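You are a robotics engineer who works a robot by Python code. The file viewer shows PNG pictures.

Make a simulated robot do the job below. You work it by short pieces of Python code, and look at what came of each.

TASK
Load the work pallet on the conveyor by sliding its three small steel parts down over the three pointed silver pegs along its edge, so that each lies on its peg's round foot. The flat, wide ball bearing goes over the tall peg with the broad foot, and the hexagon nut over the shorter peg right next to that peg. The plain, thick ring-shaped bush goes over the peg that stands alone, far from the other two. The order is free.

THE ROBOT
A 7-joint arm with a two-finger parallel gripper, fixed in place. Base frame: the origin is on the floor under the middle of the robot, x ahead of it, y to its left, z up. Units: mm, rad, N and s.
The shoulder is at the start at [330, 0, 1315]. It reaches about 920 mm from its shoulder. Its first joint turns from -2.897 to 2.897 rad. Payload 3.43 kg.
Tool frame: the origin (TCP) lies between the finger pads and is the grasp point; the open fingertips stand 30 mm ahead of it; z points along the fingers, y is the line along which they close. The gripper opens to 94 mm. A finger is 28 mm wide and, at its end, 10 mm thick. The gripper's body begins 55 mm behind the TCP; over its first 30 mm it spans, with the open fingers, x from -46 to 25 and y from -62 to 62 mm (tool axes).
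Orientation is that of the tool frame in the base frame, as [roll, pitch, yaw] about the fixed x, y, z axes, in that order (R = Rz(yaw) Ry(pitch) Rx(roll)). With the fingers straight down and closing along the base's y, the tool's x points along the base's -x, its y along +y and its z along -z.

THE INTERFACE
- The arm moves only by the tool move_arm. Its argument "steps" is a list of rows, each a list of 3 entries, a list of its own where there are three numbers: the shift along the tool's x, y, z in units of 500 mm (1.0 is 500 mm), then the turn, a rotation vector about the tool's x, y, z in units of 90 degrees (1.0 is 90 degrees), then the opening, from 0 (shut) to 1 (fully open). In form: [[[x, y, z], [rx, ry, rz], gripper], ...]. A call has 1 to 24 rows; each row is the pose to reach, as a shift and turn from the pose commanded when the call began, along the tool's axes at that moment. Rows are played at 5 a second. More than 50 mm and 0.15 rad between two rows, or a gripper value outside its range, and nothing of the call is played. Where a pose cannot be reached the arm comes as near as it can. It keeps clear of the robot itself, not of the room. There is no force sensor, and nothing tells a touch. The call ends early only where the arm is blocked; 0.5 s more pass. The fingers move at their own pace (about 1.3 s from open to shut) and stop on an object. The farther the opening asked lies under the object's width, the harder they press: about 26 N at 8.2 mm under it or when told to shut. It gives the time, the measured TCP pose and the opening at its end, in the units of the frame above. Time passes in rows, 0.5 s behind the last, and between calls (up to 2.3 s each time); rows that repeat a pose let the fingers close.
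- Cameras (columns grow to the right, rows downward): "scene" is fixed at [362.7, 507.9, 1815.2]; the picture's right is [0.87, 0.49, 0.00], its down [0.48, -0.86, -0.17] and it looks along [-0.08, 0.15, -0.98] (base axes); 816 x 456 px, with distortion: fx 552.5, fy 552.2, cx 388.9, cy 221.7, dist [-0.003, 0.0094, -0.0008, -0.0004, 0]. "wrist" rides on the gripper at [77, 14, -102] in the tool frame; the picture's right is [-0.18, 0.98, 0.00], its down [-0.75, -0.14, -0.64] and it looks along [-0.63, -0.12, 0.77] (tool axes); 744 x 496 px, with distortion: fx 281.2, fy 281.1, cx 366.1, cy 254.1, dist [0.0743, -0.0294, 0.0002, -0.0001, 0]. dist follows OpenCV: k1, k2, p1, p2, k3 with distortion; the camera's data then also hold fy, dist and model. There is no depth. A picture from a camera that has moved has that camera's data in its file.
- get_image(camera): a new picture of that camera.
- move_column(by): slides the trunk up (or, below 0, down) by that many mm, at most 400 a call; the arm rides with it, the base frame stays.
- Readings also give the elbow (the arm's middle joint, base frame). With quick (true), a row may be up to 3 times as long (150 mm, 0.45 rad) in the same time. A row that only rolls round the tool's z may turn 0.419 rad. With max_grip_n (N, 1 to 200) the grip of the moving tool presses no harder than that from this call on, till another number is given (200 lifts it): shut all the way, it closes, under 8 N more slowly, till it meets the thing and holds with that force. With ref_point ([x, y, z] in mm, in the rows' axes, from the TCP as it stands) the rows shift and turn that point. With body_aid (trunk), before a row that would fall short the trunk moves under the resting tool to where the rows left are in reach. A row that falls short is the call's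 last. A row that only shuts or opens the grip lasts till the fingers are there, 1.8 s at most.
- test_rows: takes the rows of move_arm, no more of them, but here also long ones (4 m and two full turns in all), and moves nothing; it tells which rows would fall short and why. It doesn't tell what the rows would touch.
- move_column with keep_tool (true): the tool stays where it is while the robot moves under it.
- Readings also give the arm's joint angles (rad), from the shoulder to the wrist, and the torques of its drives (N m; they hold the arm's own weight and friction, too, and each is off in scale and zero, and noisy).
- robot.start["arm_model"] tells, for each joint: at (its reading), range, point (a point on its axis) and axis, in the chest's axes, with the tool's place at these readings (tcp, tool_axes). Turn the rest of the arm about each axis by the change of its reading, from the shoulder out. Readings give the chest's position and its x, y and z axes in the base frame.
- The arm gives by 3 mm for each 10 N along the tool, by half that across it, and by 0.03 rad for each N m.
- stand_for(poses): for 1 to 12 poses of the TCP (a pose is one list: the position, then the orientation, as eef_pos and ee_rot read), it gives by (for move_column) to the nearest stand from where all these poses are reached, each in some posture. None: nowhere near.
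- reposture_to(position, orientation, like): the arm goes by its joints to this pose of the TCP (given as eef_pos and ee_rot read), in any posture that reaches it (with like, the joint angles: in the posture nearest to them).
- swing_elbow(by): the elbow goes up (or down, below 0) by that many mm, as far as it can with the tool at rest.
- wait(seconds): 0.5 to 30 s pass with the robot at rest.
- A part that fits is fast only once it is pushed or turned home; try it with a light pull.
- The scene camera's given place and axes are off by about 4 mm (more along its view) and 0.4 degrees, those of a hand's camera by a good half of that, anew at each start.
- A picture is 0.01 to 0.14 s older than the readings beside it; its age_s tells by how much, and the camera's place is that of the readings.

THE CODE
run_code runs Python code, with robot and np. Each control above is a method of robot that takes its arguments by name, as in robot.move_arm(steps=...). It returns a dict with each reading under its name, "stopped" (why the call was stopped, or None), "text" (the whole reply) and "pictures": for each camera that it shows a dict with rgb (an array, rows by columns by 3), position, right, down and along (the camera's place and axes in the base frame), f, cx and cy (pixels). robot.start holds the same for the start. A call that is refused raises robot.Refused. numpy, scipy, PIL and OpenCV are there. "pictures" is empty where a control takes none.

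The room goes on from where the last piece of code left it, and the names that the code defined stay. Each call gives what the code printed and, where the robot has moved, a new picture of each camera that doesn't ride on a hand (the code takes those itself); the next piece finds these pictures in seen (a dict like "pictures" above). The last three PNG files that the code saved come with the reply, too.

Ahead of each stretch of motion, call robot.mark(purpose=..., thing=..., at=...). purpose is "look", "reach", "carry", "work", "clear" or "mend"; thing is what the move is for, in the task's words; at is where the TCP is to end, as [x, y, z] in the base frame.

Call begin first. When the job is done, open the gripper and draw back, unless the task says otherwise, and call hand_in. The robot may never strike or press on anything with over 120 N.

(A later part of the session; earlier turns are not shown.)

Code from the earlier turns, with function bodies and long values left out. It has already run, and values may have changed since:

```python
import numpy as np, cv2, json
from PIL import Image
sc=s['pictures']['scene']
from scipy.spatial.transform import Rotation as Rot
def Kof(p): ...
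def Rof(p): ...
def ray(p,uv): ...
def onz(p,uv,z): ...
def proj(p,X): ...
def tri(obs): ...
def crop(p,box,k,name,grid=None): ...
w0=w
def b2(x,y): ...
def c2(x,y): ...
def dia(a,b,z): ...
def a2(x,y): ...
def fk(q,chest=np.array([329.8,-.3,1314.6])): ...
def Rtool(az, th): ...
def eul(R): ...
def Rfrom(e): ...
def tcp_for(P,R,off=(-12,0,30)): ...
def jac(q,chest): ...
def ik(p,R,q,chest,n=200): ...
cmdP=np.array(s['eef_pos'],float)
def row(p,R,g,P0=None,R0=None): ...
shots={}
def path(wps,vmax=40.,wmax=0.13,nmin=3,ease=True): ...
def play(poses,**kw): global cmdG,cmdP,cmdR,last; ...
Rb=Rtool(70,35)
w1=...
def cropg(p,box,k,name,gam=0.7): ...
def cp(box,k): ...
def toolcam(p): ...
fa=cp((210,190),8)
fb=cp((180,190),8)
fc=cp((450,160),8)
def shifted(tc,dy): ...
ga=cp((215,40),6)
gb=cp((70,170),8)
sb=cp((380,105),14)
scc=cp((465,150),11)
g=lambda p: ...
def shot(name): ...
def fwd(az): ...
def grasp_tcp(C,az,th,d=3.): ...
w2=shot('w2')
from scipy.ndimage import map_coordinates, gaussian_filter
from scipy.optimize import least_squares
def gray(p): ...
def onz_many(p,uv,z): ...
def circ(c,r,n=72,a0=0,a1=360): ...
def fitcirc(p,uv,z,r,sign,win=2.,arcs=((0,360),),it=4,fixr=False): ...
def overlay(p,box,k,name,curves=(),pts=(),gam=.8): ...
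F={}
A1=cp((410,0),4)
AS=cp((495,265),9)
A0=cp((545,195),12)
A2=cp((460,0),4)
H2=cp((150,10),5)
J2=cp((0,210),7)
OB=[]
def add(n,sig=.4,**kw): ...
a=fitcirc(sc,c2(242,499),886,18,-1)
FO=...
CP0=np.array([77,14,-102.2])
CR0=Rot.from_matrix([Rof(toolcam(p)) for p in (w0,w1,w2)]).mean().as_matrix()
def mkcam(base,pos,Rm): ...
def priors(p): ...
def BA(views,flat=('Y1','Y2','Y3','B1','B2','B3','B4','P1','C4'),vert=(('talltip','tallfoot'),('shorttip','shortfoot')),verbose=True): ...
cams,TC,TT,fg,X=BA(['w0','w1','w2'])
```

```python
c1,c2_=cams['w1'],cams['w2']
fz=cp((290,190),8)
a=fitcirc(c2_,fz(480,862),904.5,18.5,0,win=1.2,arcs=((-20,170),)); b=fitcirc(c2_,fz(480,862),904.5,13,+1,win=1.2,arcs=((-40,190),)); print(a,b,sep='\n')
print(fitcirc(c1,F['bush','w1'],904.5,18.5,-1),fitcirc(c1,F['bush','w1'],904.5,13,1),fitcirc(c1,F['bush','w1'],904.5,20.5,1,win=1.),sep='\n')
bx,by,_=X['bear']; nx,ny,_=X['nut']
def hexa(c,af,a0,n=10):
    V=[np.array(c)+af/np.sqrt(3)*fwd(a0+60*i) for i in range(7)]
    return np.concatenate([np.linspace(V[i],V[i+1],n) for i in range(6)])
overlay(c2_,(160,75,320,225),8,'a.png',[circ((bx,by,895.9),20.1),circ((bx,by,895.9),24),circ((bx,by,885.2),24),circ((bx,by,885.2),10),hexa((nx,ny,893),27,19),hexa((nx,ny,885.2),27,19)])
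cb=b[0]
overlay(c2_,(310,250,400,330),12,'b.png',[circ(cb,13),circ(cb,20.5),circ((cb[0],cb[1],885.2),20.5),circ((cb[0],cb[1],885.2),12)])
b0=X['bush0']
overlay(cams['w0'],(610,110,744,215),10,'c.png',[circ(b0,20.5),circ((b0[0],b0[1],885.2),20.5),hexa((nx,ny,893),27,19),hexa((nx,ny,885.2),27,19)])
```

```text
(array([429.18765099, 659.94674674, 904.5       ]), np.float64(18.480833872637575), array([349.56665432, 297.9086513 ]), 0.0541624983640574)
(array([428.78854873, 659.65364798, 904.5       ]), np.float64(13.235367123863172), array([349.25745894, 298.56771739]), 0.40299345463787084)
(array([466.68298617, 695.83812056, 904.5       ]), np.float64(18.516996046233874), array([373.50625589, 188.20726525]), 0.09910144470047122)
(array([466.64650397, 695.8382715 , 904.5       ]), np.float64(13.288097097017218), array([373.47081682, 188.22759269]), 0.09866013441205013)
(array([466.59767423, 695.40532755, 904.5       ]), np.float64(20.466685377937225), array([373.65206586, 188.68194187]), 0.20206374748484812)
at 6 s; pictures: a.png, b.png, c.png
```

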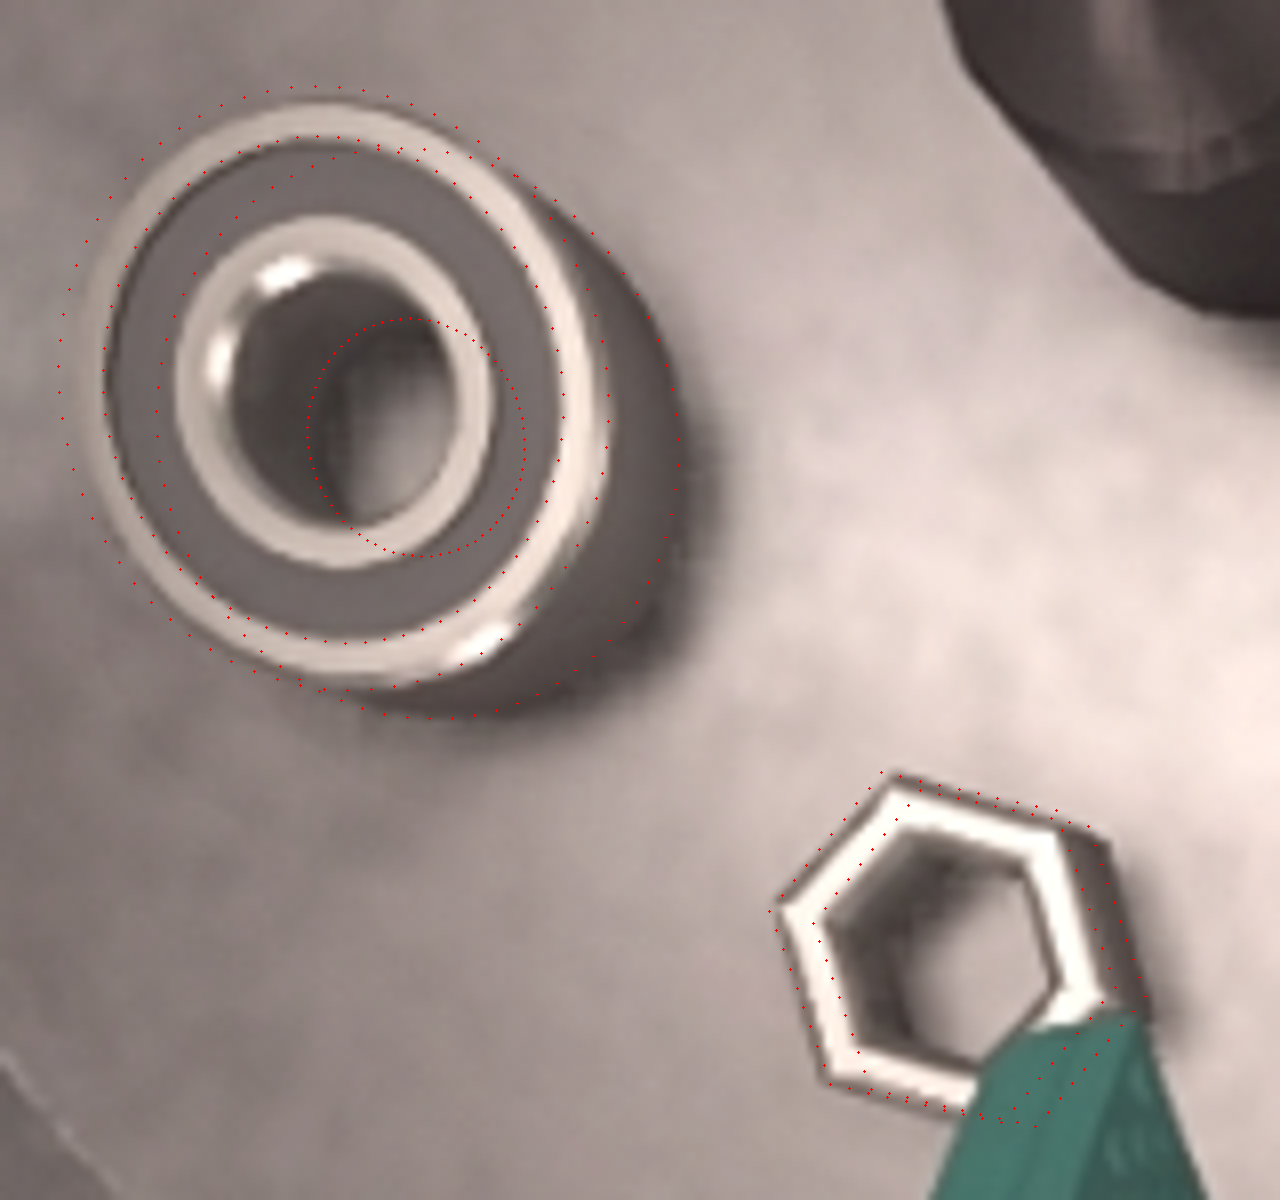

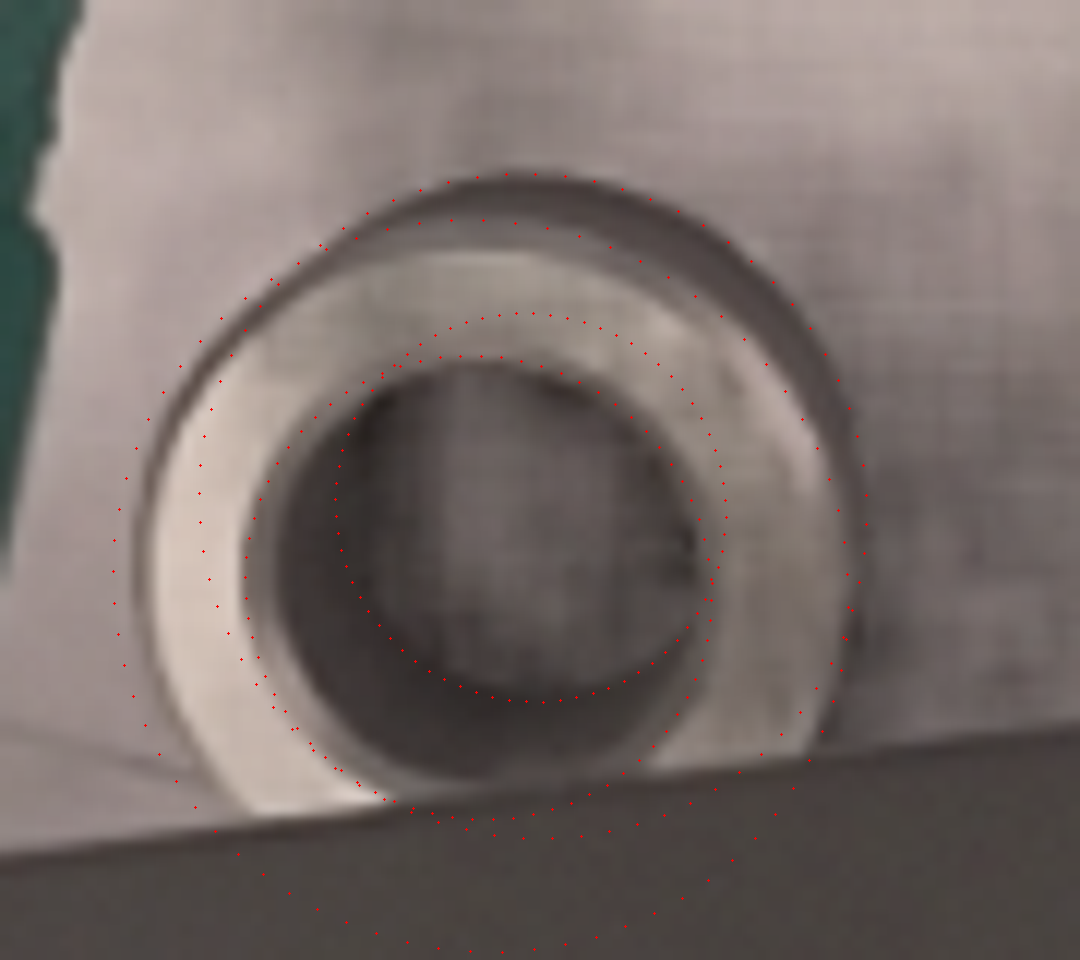

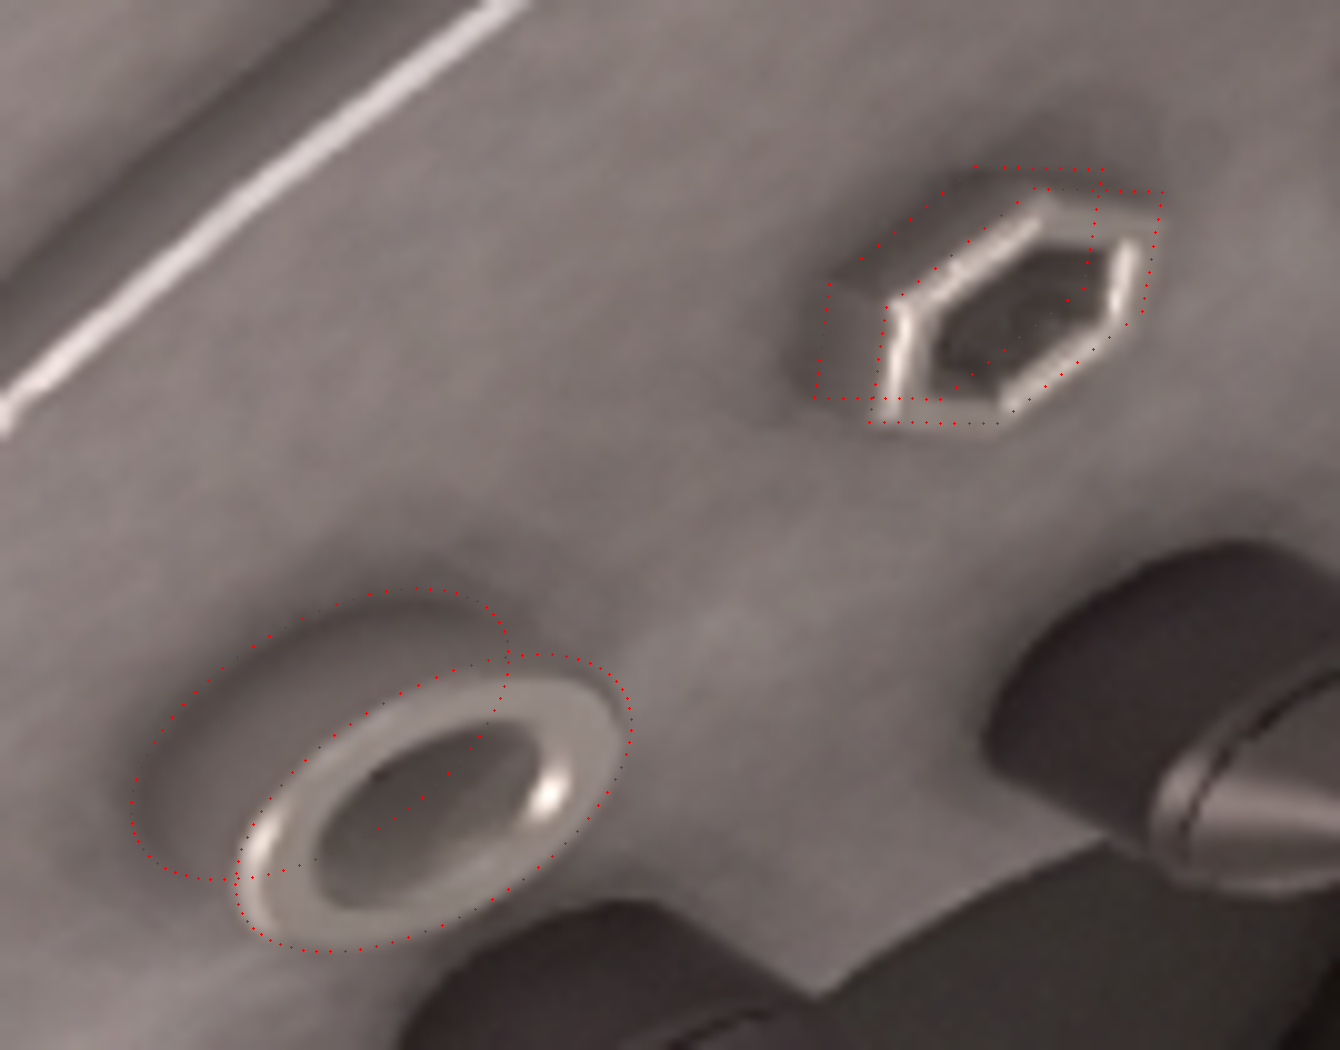

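```python
CORN=np.array([-13.6,0,29.8]); ZD=885.
bias=np.array([-.3,-.8,.3])
Cb=np.array([429.2,659.9])
pg=grasp_tcp((*Cb,ZD+3),70,35,d=3)-bias
ps=path([(pg+[4,4,33],Rb,.68),(pg+[0,0,23],Rb,.68)],vmax=22); print(len(ps),pg)
robot.mark(purpose='reach',thing='bush',at=[float(x) for x in pg])
play(ps); w3=shot('w3')
def refcam(p):
    P,R=priors(p); return mkcam(p,P+R@TC['position'],Rof(TC)@R.T),P,R
c3,P3,R3=refcam(w3)
uv=proj(c3,(*Cb,904.5))[0]
print(fitcirc(c3,uv,904.5,18.5,-1,win=1.5),fitcirc(c3,uv,904.5,13.2,1,win=1.5),P3-cmdP,sep='\n')
```

```text
3 [426.43819805 652.28776829 919.91137045]
t: 6.6
eef_pos: [426.3, 653.4, 943.6]
ee_rot: [-3.14, -0.61, 1.225]
opening: 63.9
joint angles: [-0.752, 1.194, -1.534, 1.295, -2.433, 1.114, 0.962]
joint torques: [-0.68, 26.73, 12.28, 2.87, 0.42, -0.56, 0.02]
elbow: [554.9, 262.7, 1175.5]
joints allow a turn about the tool's z of: [2.443, -1.745]
trunk travel left (down, up): [-510.0, 100.0]
chest position: [330.5, -0.5, 1312.7]
chest axes: [[1.0, 0.0, -0.0001], [0.0, 1.0, -0.0001], [0.0001, 0.0001, 1.0]]
stopped None err [-0.1  1.1  0.7] rot [-0.0004  0.0015  0.0042]
(array([429.49490538, 660.22434133, 904.5       ]), np.float64(18.56279379397108), array([373.67059595, 228.7597013 ]), 0.0030644590983328612)
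(array([429.48426836, 660.17565391, 904.5       ]), np.float64(13.364249366826527), array([373.69425849, 228.84137284]), 0.004739067452784518)
[-0.00420583 -0.52413553  0.28033006]
at 7 s; pictures: scene, w3.png
```

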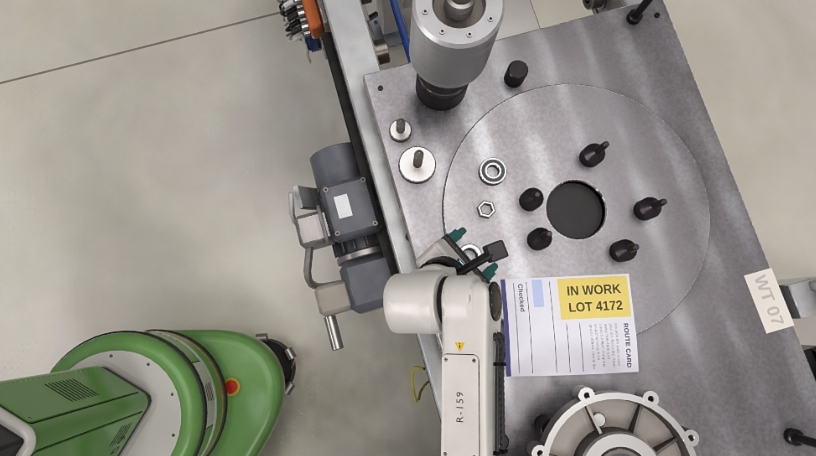

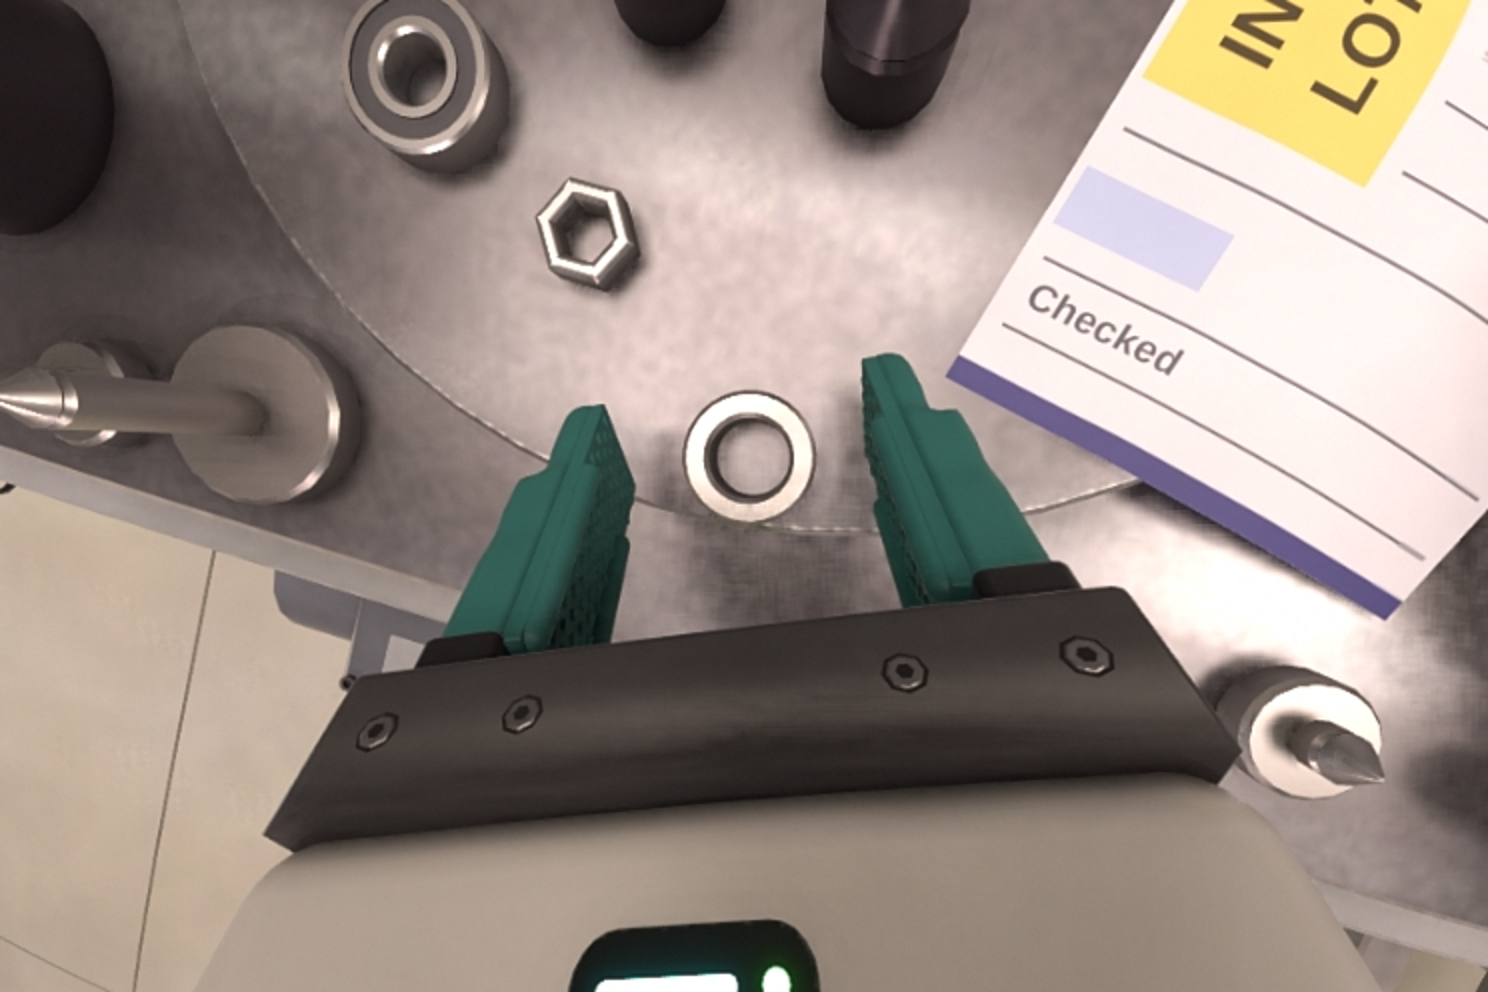

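```python
pg=pg+[.2,.2,0]
ps=[(pg+[0,0,12],Rb,.62),(pg+[0,0,3],Rb,.56),(pg,Rb,.52),(pg,Rb,0.)]
play(ps); w4=shot('w4')
c4,P4,R4=refcam(w4)
uv=proj(c4,(*Cb,904.5))[0]
print(fitcirc(c4,uv,904.5,18.5,-1,win=1.5),fitcirc(c4,uv,904.5,13.2,1,win=1.5),P4-cmdP,sep='\n')
cropg(w3,(590,310,720,420),10,'a.png')
```

```text
t: 8.3
eef_pos: [427.9, 652.6, 919.5]
ee_rot: [-3.141, -0.608, 1.225]
opening: 39.6
joint angles: [-0.763, 1.162, -1.545, 1.253, -2.456, 1.073, 0.956]
joint torques: [-1.3, 26.61, 11.19, 3.17, 0.42, -0.49, 0.15]
elbow: [549.4, 263.2, 1167.5]
joints allow a turn about the tool's z of: [2.443, -2.094]
trunk travel left (down, up): [-510.0, 100.0]
chest position: [330.5, -0.6, 1312.7]
chest axes: [[1.0, -0.0001, -0.0001], [0.0001, 1.0, -0.0001], [0.0001, 0.0001, 1.0]]
stopped None err [ 1.3  0.1 -0.4] rot [-0.0025  0.0014  0.0036]
(array([430.02210866, 659.86511056, 904.5       ]), np.float64(18.58535921261381), array([369.70108266, 229.81127847]), 0.0014098826975974532)
(array([430.01355915, 659.84580591, 904.5       ]), np.float64(13.444102434563474), array([369.70450366, 229.85303266]), 0.0009278744065657207)
[ 0.63647649 -0.76597179 -0.09089134]
at 8 s; pictures: scene, w4.png, a.png
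```

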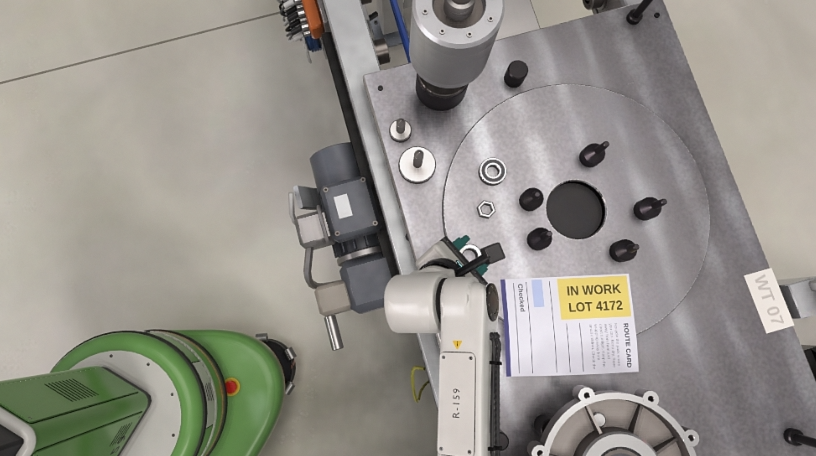

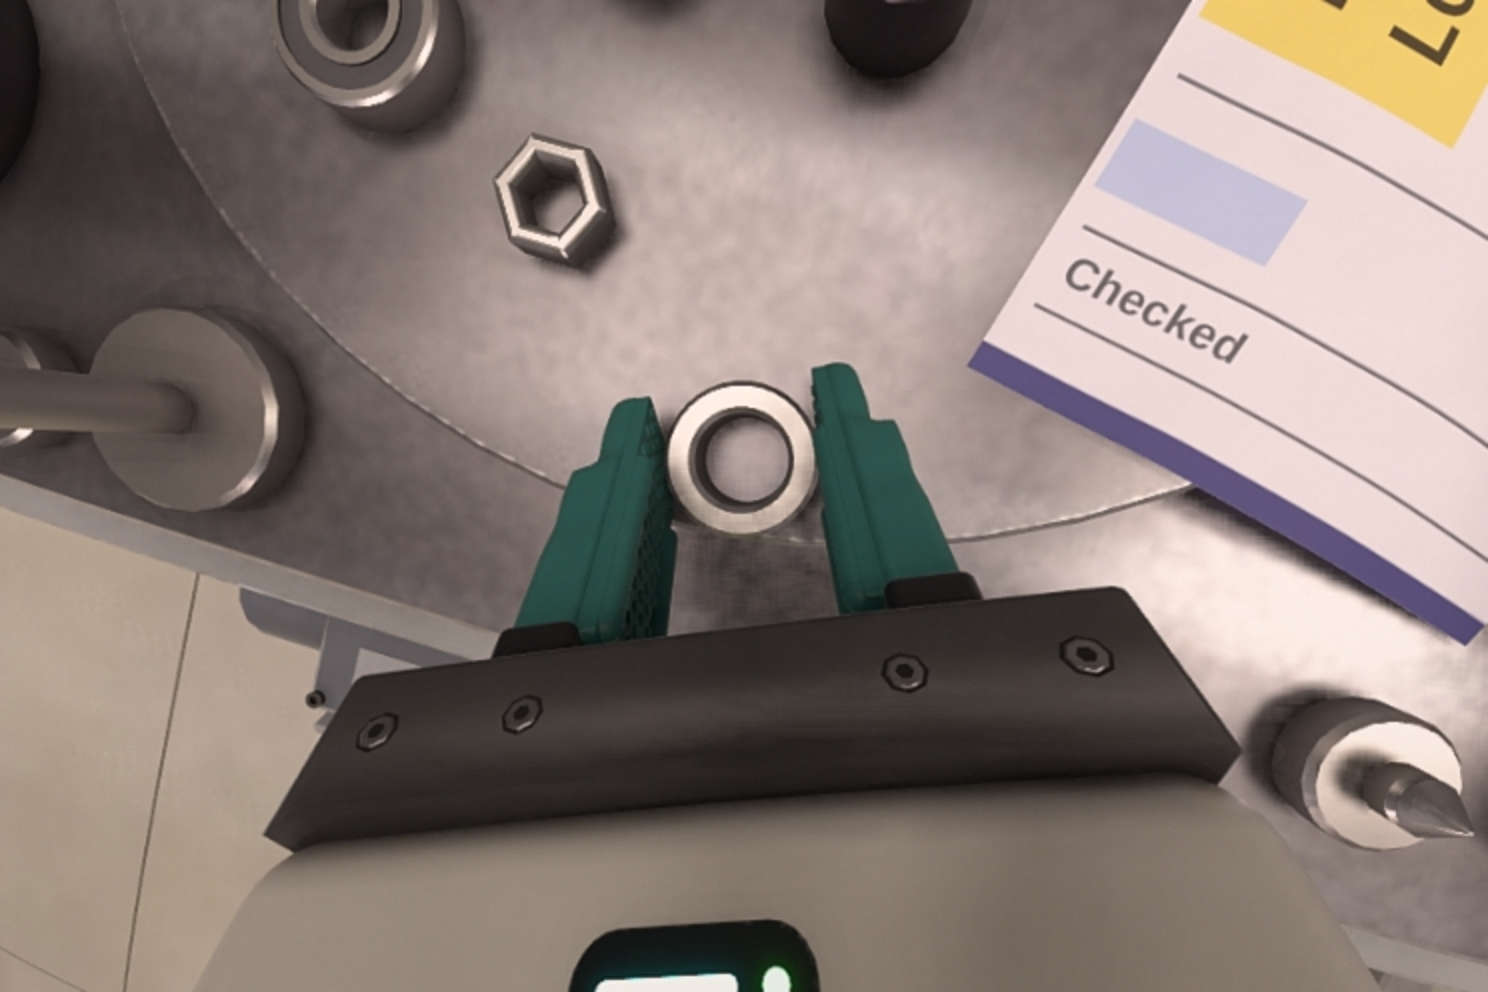

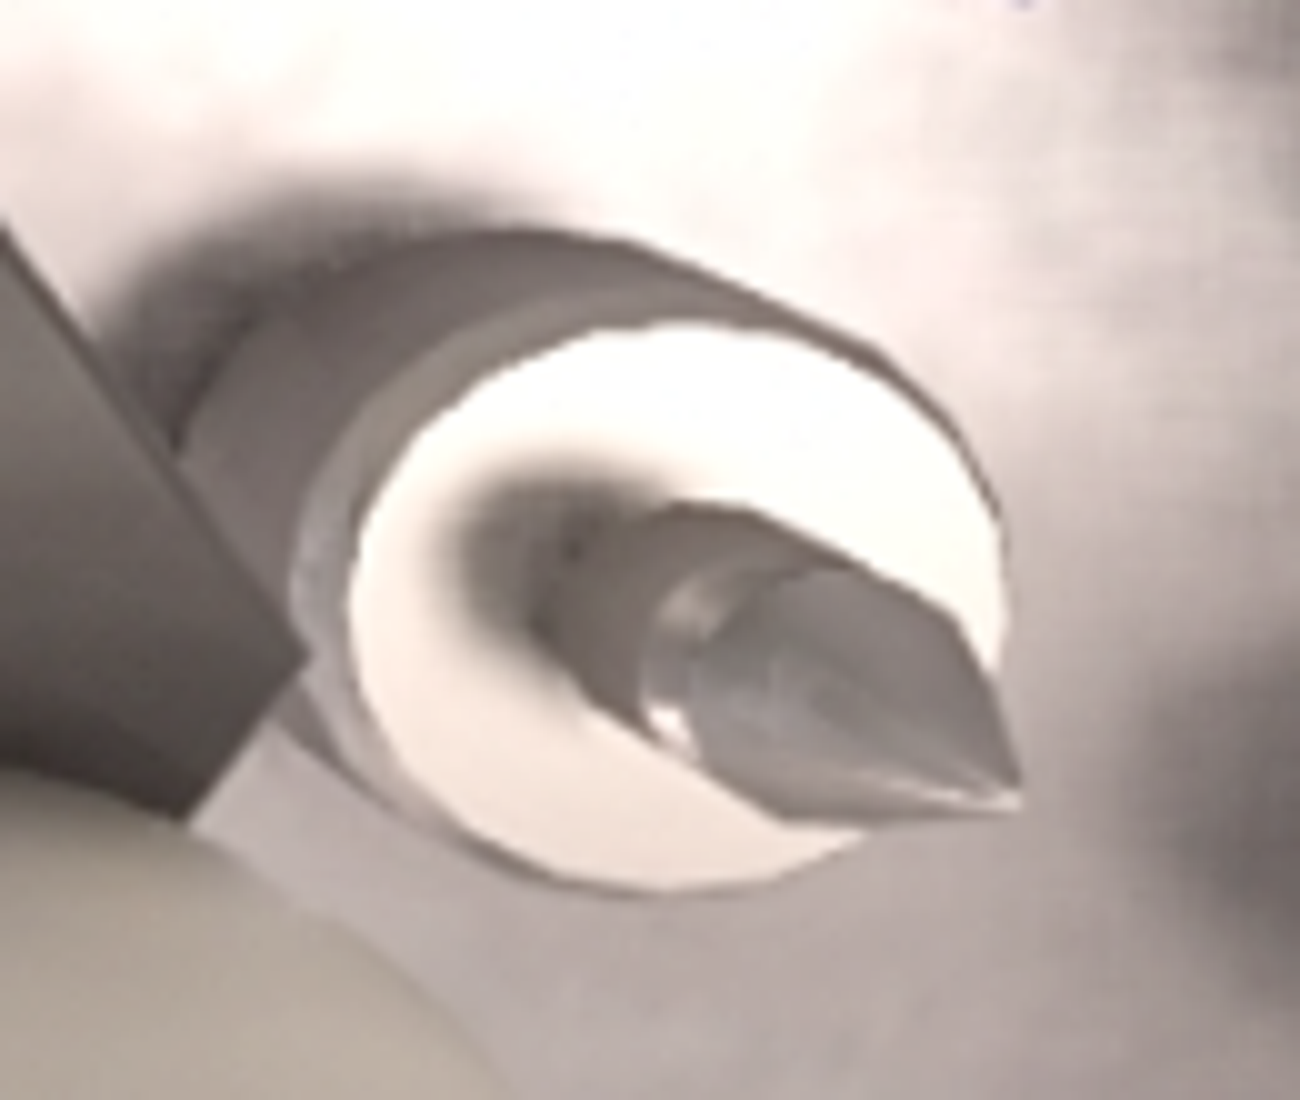

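```python
def ortho(p,c,half=10,res=.25,ch=None):
    t=np.arange(-half,half+1e-6,res); gx,gy=np.meshgrid(t,t)
    px=proj(p,np.c_[c[0]+gx.ravel(),c[1]+gy.ravel(),np.full(gx.size,c[2])])
    H,W=p['rgb'].shape[:2]
    ok=(px[:,0].min()>1)&(px[:,0].max()<W-2)&(px[:,1].min()>1)&(px[:,1].max()<H-2)
    G=gray(p) if ch is None else ch(p['rgb'].astype(float))
    return map_coordinates(G,[px[:,1],px[:,0]],order=3,mode='nearest').reshape(gx.shape).astype(np.float32),ok
def track(c,src,dst,half=7,ch=None,res=.25,search=4):
    a,ok1=ortho(src,c,half,res,ch); b,ok2=ortho(dst,c,half+search,res,ch)
    _,ok2=ortho(dst,c,half*.8,2,ch)
    if not(ok1 and ok2): return None,0
    m=cv2.matchTemplate(cv2.GaussianBlur(b,(0,0),2),cv2.GaussianBlur(a,(0,0),2),cv2.TM_CCOEFF_NORMED)
    j,i=np.unravel_index(m.argmax(),m.shape)
    if not(0<i<m.shape[1]-1 and 0<j<m.shape[0]-1): return None,0
    di=.5*(m[j,i-1]-m[j,i+1])/(m[j,i-1]-2*m[j,i]+m[j,i+1]); dj=.5*(m[j-1,i]-m[j+1,i])/(m[j-1,i]-2*m[j,i]+m[j+1,i])
    d=np.array([(i+di)*res-search,(j+dj)*res-search,0]); return proj(dst,np.array(c)+d)[0],float(m.max())
BR=lambda a:a[...,2]-a[...,0]
for v,c in(('w3',c3),('w4',c4)):
    for n,src,ch,h in [('Y1','w2',BR,4),('Y2','w2',BR,6),('B1','w2',BR,3),('B2','w2',BR,3),('B3','w2',BR,6),('B4','w2',BR,6),('P2','w2',None,5),('nut','w1',None,16)]:
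        uv,q=track(X[n],cams[src],c,h,ch)
        if uv is not None:
            uv=uv+([o[2] for o in OB if o[0]==n and o[1]==src][0]-proj(cams[src],X[n])[0])*0
            print(v,n,uv.round(1),round(q,2),(uv-proj(c,X[n])[0]).round(1))
            if q>.8: add(n,.4 if n!='nut' else .6,**{v:uv})
a=fitcirc(c3,proj(c3,X['bear'])[0],895.9,14.1,-1,win=1.5); print(a); add('bear',.3,w3=a[2])
add('bush1',.3,w2=(349.5,298.),w3=(373.68,228.8))
K3=cp((590,310),10)
for v,c,uv in(('w3',c3,K3(678,605)),('w4',c4,(693.5,393))):
    a=fitcirc(c,uv,878,18,-1,win=2.5); print(v,a); add('lonefoot',.4,**{v:a[2]})
add('lonefoot',.3,sc=F['lonefoot','sc'][2])
add('lonetip',.5,w3=K3(1024,803),w4=(736.6,417.2))
for v,c in(('w3',c3),('w4',c4)):
    a=fitcirc(c,proj(c,X['tallfoot'])[0],877,31,-1,win=2,arcs=((0,120),(215,360))); print(v,a); add('tallfoot',.8,**{v:a[2]})
VERT=(('talltip','tallfoot'),('shorttip','shortfoot'),('lonetip','lonefoot'))
FO+=[('near',-39.6/2,(325.3,198.2)),('near',39.6/2,(405.5,183.4))][:0]
cams,TC,TT,fg,X=BA(['w0','w1','w2','w3','w4'],vert=VERT)
```

```text
w3 Y1 [570.7  38.6] 1.0 [-0.9  0.6]
w3 Y2 [682.1  94.1] 1.0 [-1.1 -0. ]
w3 B1 [543.5  82.3] 1.0 [-0.6  0.5]
w3 B2 [526.4 110.6] 0.99 [-0.1  0.2]
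w3 B3 [616.9 117.9] 1.0 [-0.7 -0.1]
w3 B4 [598.9 145.9] 1.0 [-0.7 -0.4]
w3 P2 [700.1 301.1] 0.96 [-1.1 -0.7]
w3 nut [291.2 114.2] 0.94 [ 0.5 -0.2]
w4 Y2 [725.8  74.7] 1.0 [ 0.2 -0.3]
w4 B1 [567.5  58.9] 0.99 [0.2 0.4]
w4 B2 [546.9  92.1] 0.99 [ 0.6 -0. ]
w4 B3 [653.8 100.3] 1.0 [ 1.2 -0.7]
w4 B4 [632.5 133.6] 1.0 [ 0.8 -0.3]
w4 nut [273.8  96.6] 0.9 [ 1.  -0.4]
(array([396.08638501, 809.80731171, 895.9       ]), np.float64(13.768479055303658), array([205.44547795,  32.88538364]), 0.006709334261377542)
w3 (array([539.16080152, 499.86955206, 878.        ]), np.float64(18.053341793523394), array([657.05455629, 370.44551081]), 0.06239085919538567)
w4 (array([539.90649704, 499.07235584, 878.        ]), np.float64(18.080724897476415), array([694.24992731, 392.68251209]), 0.12242955849408332)
w3 (array([275.19416525, 761.48882037, 877.        ]), np.float64(31.479749283058638), array([123.10963133, 207.27216212]), 0.16233107768804267)
w4 (array([275.18374324, 761.02492414, 877.        ]), np.float64(31.74626272036414), array([ 86.7499404 , 205.43656765]), 0.19898507193529724)
rms 0.46 scene [ 2.8 -0.1 -7.4 -3.6  0.4  5.7] wrist [ 1.9 -0.8  2.6 -1.1  1.7  2.1] +- [0.8 0.3 1.3 1.8 2.  1.9] fingers,disc [ 13.58 -13.62  29.77   1.02 884.52] [0.36 0.39 0.69 0.38 1.62]
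w0 [ 0.1 -0.5  0.2  0.  -0.6 -0.5] true-cmd [-0.  -0.6  0.2]
w1 [-0.1  0.1 -0.3  0.   0.5  0.8] true-cmd [-0.  -0.9 -0.3]
w2 [ 0.3  0.3  0.   0.6 -0.  -0.7] true-cmd [-0.1 -0.9  0.4]
w3 [-0.1 -0.1  0.3 -0.1 -0.9  0.1] true-cmd [-0.1 -0.7  0.6]
w4 [-0.3  0.2 -0.1  0.1 -0.  -0.6] true-cmd [ 0.3 -0.6 -0.2]
B1 [553.5 687.  884.4] [0.6 0.7 1.6] [('w1', 0.2), ('sc', 0.2), ('w0', 0.1), ('w2', 0.3), ('w3', 0.1), ('w4', 0.2)]
B2 [539.  678.  884.5] [0.6 0.6 1.6] [('w1', 0.0), ('sc', 0.3), ('w0', 0.2), ('w2', 0.2), ('w3', 0.3), ('w4', 0.2)]
B3 [577.7 649.  884.8] [0.7 0.6 1.6] [('w1', 0.2), ('sc', 0.3), ('w0', 0.2), ('w2', 0.2), ('w3', 0.2), ('w4', 0.4)]
B4 [563.6 639.7 884.8] [0.7 0.6 1.6] [('w1', 0.4), ('sc', 0.4), ('w0', 0.8), ('w2', 0.2), ('w3', 0.2), ('w4', 0.1)]
C3 [761.1 631.7 876.9] [1.8 0.9 2.1] [('w1', 0.0), ('sc', 0.0)]
C4 [675.4 766.7 884.5] [1.1 1.1 1.7] [('sc', 0.1), ('w0', 0.2)]
P1 [500.3 656.9 884.6] [0.6 0.7 1.6] [('w1', 0.4), ('sc', 0.3), ('w0', 0.3)]
P2 [584.2 523.  868.8] [0.8 0.8 1.8] [('w1', 0.2), ('sc', 0.1), ('w2', 0.2), ('w3', 0.1)]
Y1 [575.1 700.3 884.4] [0.7 0.7 1.6] [('w1', 0.3), ('sc', 0.2), ('w0', 0.2), ('w2', 0.2), ('w3', 0.1)]
Y2 [611.1 643.5 884.5] [0.8 0.6 1.6] [('w1', 0.3), ('sc', 0.3), ('w2', 0.3), ('w3', 0.1), ('w4', 0.1)]
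Y3 [709.  705.  884.5] [1.2 0.9 1.6] [('w1', 0.1), ('sc', 0.3), ('w2', 0.0)]
b1tip [475.2 796.7 935.2] [0.5 1.6 2.5] [('sc', 0.3), ('w1', 0.3), ('w2', 0.2)]
b2tip [517.6 742.8 955.9] [0.6 0.9 1.8] [('sc', 0.5), ('w0', 0.3), ('w1', 0.2), ('w2', 0.1)]
bear [396.  809.5 896.3] [0.6 1.  1.8] [('sc', 0.0), ('w1', 0.0), ('w2', 0.0), ('w3', 0.1)]
bush0 [466.8 695.9 904.1] [0.5 0.7 1.9] [('sc', 0.2), ('w1', 0.1), ('w0', 0.2)]
bush1 [429.4 660.1 904.9] [0.5 0.6 2. ] [('w2', 0.0), ('w3', 0.0)]
hole [148.  856.7 865.2] [2.  1.7 2.7] [('sc', 0.1), ('w1', 0.1)]
lonefoot [538.6 500.5 879. ] [0.7 0.9 1.8] [('w3', 0.1), ('w4', 0.1), ('sc', 0.4)]
lonetip [538.6 500.5 900.7] [0.7 0.9 1.7] [('w3', 0.1), ('w4', 0.1)]
nut [417.4 746.4 892.7] [0.5 0.8 1.7] [('sc', 0.4), ('w0', 0.2), ('w1', 0.2), ('w2', 0.5), ('w3', 0.1), ('w4', 0.2)]
post [600.6 428.6 924.4] [1.1 1.  1.8] [('sc', 0.7), ('w0', 0.2), ('w1', 0.2)]
shortfoot [220.5 800.8 878.3] [1.3 1.2 2.1] [('sc', 0.1), ('w1', 0.8), ('w2', 0.7)]
shorttip [220.5 800.8 925.1] [1.3 1.2 2. ] [('w1', 0.0), ('sc', 0.4)]
tallfoot [276.2 760.8 877.9] [1.  0.9 1.9] [('sc', 0.1), ('w1', 0.6), ('w2', 1.5), ('w3', 0.4), ('w4', 0.3)]
talltip [276.2 760.8 946.9] [1.  0.9 1.7] [('w1', 0.0), ('w2', 0.1), ('sc', 0.6)]
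at 8 s; pictures: none, as the robot has not moved
```

```python
print('lug',tri([(cams['sc'],c2(666,580)),(cams['w1'],(748,218))]), 'lug2',tri([(cams['sc'],c2(478,808)),(cams['w1'],(760,400))]))
P4,R4=TT['w4']; cb=fitcirc(cams['w4'],(369.7,229.8),904.5,18.5,-1,win=1.5)[0]
HB=R4.T@(np.array([cb[0],cb[1],884.5])-P4); print('bush bottom centre in tool',HB)
bias=np.array([0,-.7,.1])
def tcp_hold(B,R,H): return np.array(B,float)-R@H-bias
L=X['lonefoot']; Rl=Rtool(60,35)
b0=np.array([cb[0],cb[1],884.5])
wp=[(tcp_hold(b0+[1,-1,18],Rb,HB),Rb,0.),(tcp_hold((*(b0[:2]*.6+L[:2]*.4),925),Rtool(66,35),HB),Rtool(66,35),0.),(tcp_hold((L[0],L[1],909),Rl,HB),Rl,0.)]
ps=path(wp,vmax=30); print(len(ps))
t=robot.test_rows(steps=[row(*x) for x in ps])['text']; print(t)
if 'every row' in t:
    robot.mark(purpose='carry',thing='bush',at=[float(x) for x in tcp_hold(L,Rl,HB)])
    play(ps); w5=shot('w5'); c5,P5,R5=refcam(w5)
    B=P5+R5@HB; print(B)
    overlay(c5,(310,170,430,290),9,'a.png',[circ(B+[0,0,20],18.5),circ(B,12),circ(L,18)],[proj(c5,X['lonetip'])[0]])
```

```text
lug (array([676.54627336, 550.89345511, 941.7269197 ]), [3.598952960007984, 3.598952960007996]) lug2 (array([636.75752306, 442.23422849, 956.60784533]), [12.83926952208185, 12.83926952208187])
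bush bottom centre in tool [-13.08822872  -0.13713353  33.80533037]
9
every row is in reach
t: 10.5
eef_pos: [533.7, 493.2, 942.5]
ee_rot: [-3.14, -0.613, 1.048]
opening: 39.6
joint angles: [-0.229, 1.171, -1.693, 1.824, -2.534, 1.26, 1.124]
joint torques: [-0.73, 21.32, 13.58, 2.99, 0.15, -0.36, 0.16]
elbow: [651.3, 114.3, 1164.3]
joints allow a turn about the tool's z of: [2.443, -2.269]
trunk travel left (down, up): [-510.0, 100.0]
chest position: [330.5, -0.4, 1312.7]
chest axes: [[1.0, 0.0001, -0.0002], [-0.0001, 1.0, -0.0002], [0.0002, 0.0002, 1.0]]
stopped None err [-0.7 -0.4 -1.6] rot [0.0025 0.0001 0.0017]
[538.2384692  500.33047717 908.56935801]
at 11 s; pictures: scene, w5.png, a.png
```

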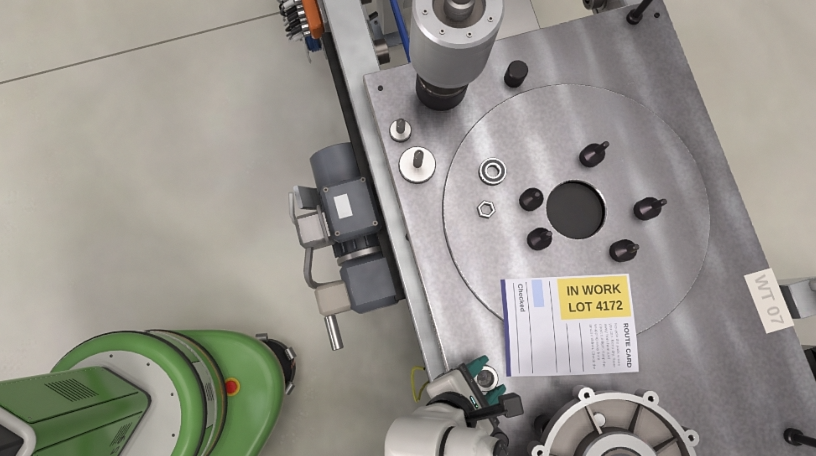

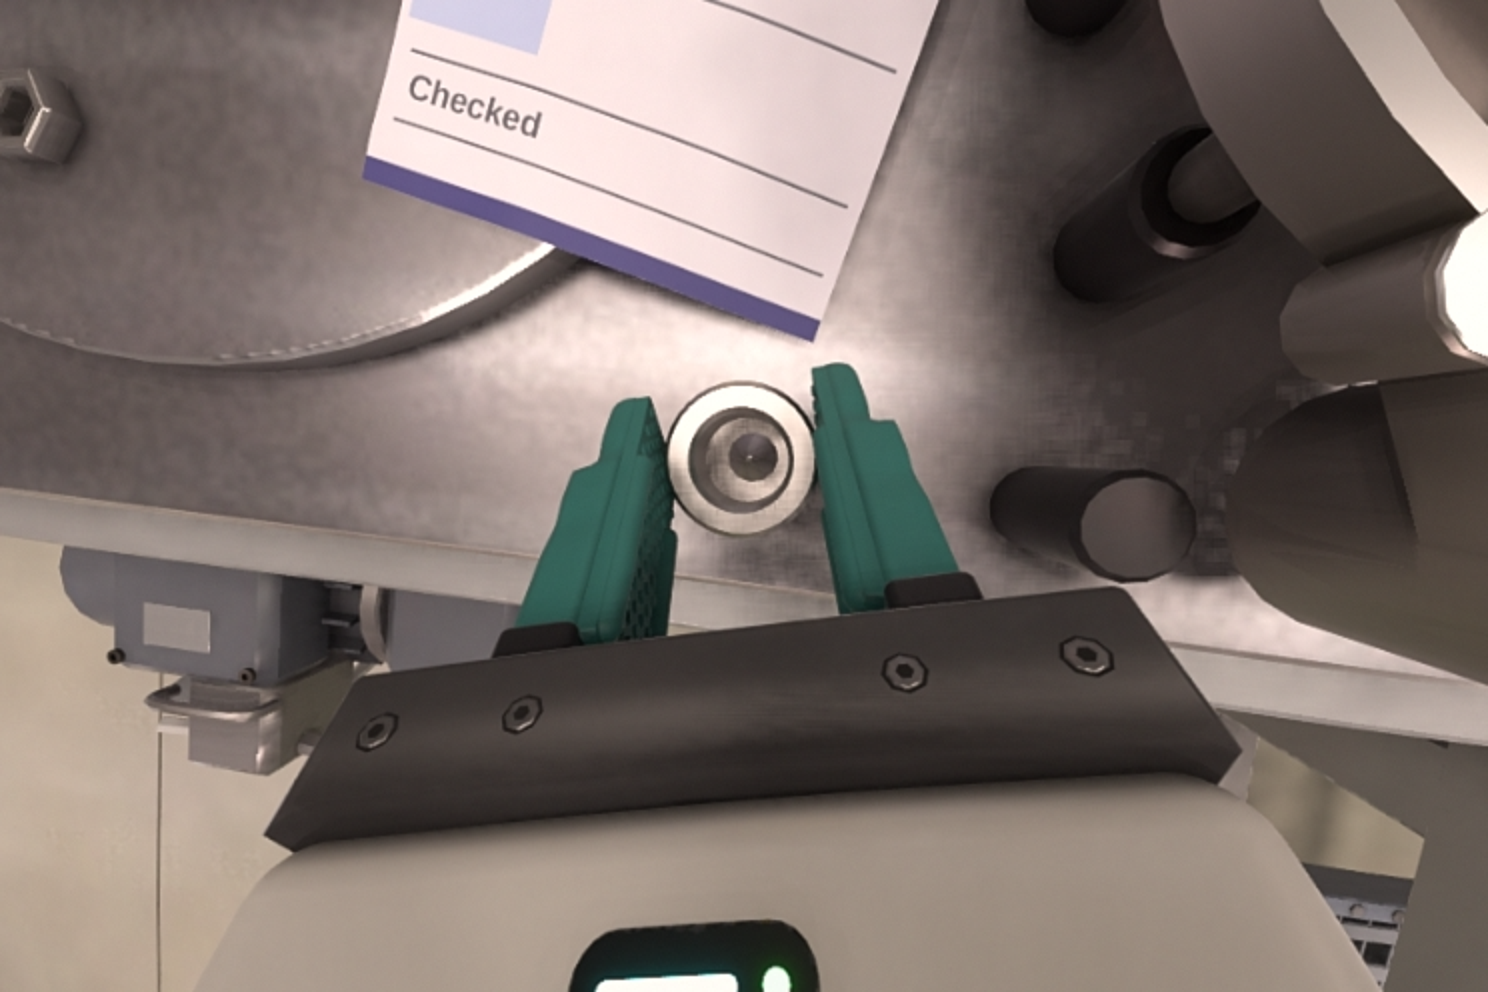

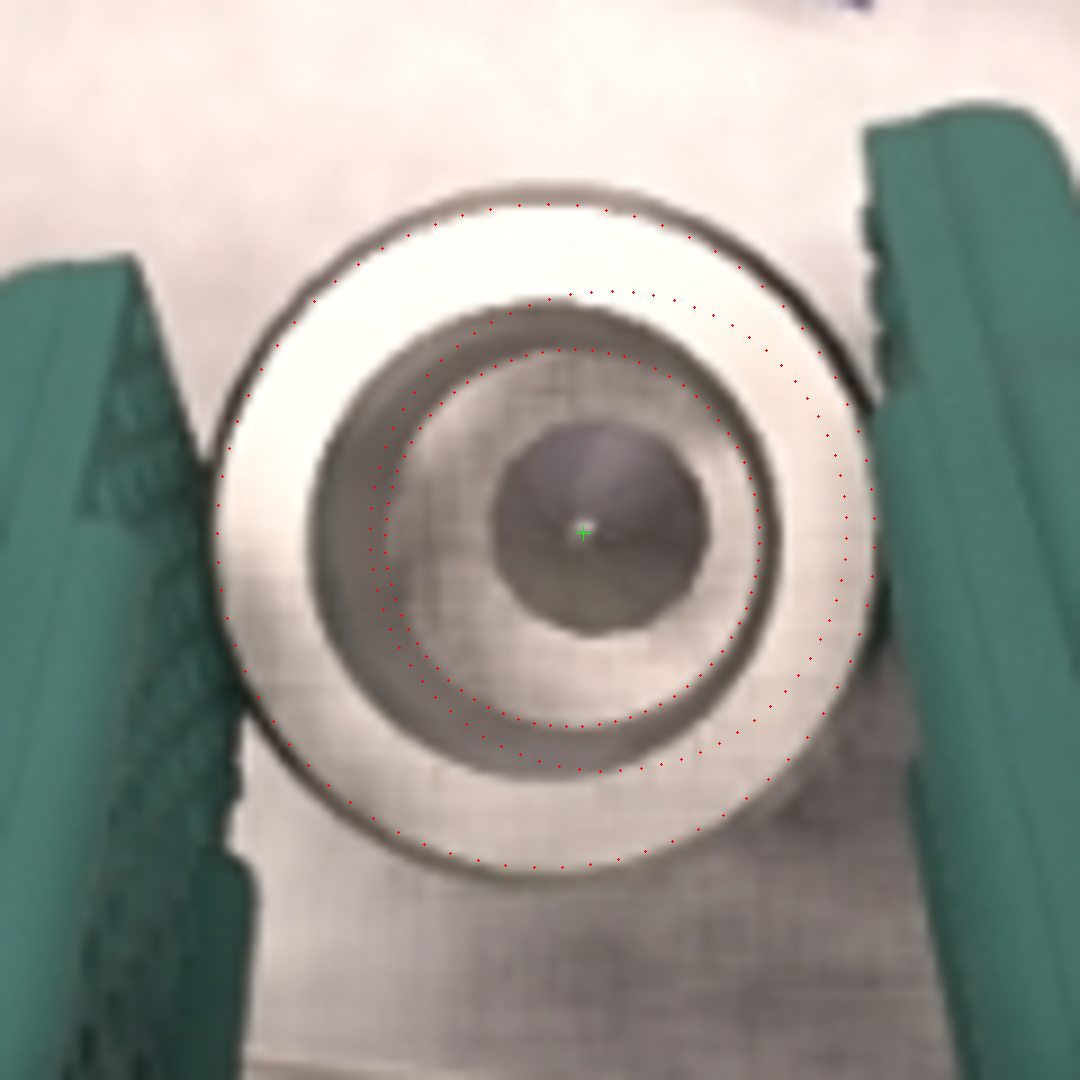

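```python
pl=tcp_hold((L[0]+.2,L[1]+.1,879.3),Rl,HB)
ps=path([(pl,Rl,0.)],vmax=9); print(len(ps))
play(ps); w6=shot('w6'); c6,P6,R6=refcam(w6)
B=P6+R6@HB; print(B)
overlay(c6,(310,170,430,290),9,'a.png',[circ(B+[0,0,20],18.5),circ(B,12)],[proj(c6,X['lonetip'])[0]])
print(fitcirc(c6,(369.7,229.8),B[2]+20,18.5,-1,win=1.5))
ch=np.array([330.5,-.5,1112.7]); qs=np.array([-0.86,1.47,-1.46,1.16,-2.22,1.01,0.76])
for th in (38,40,42,44):
    o=[]
    for nm,C,az in [('short79',(220.5,800.8,880),79),('short86',(220.5,800.8,880),86),('shorthi',(220.5,800.8,940),86),('bear',(396,809.5,886),79),('bearhi',(396,809.5,965),79)]:
        R=Rtool(az,th); p=grasp_tcp(C,az,th,1); q=qs.copy(); p0,R0,_,_=fk(q,ch); rv=Rot.from_matrix(R0.T@R).as_rotvec()
        for u in np.linspace(0,1,10)[1:]: q,e1,e2=ik(p0*(1-u)+p*u,R0@Rot.from_rotvec(rv*u).as_matrix(),q,ch,40)
        o.append((nm,float(round(e1,1)),float(round(q[3],2))))
    print(th,o)
```

```text
4
t: 11.7
eef_pos: [534.0, 492.0, 915.5]
ee_rot: [-3.138, -0.613, 1.046]
opening: 39.6
joint angles: [-0.232, 1.134, -1.735, 1.775, -2.58, 1.206, 1.129]
joint torques: [0.77, 20.92, 11.12, 2.77, 0.23, 0.05, 0.03]
elbow: [648.5, 112.9, 1151.7]
joints allow a turn about the tool's z of: [2.443, -2.094]
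trunk travel left (down, up): [-510.0, 100.0]
chest position: [329.9, 0.2, 1315.6]
chest axes: [[1.0, 0.0001, -0.0001], [-0.0001, 1.0, -0.0001], [0.0001, 0.0001, 1.0]]
stopped None err [-0.6 -1.7  1.1] rot [0.0033 0.0015 0.0009]
[537.84803258 500.09859866 880.30253605]
(array([537.84384541, 500.01010027, 900.30253605]), np.float64(18.54506179778875), array([369.71106095, 229.75984934]), 0.07306448706682822)
38 [('short79', 0.0, 0.52), ('short86', 0.0, 0.58), ('shorthi', 0.0, 0.58), ('bear', 0.0, 0.56), ('bearhi', 0.0, 0.55)]
40 [('short79', 0.0, 0.6), ('short86', 0.0, 0.64), ('shorthi', 0.0, 0.65), ('bear', 0.0, 0.63), ('bearhi', 0.0, 0.62)]
42 [('short79', 0.0, 0.66), ('short86', 0.0, 0.7), ('shorthi', 0.0, 0.71), ('bear', 0.0, 0.69), ('bearhi', 0.0, 0.69)]
44 [('short79', 0.0, 0.71), ('short86', 0.0, 0.76), ('shorthi', 0.0, 0.77), ('bear', 0.0, 0.74), ('bearhi', 0.0, 0.75)]
at 12 s; pictures: scene, w6.png, a.png
```

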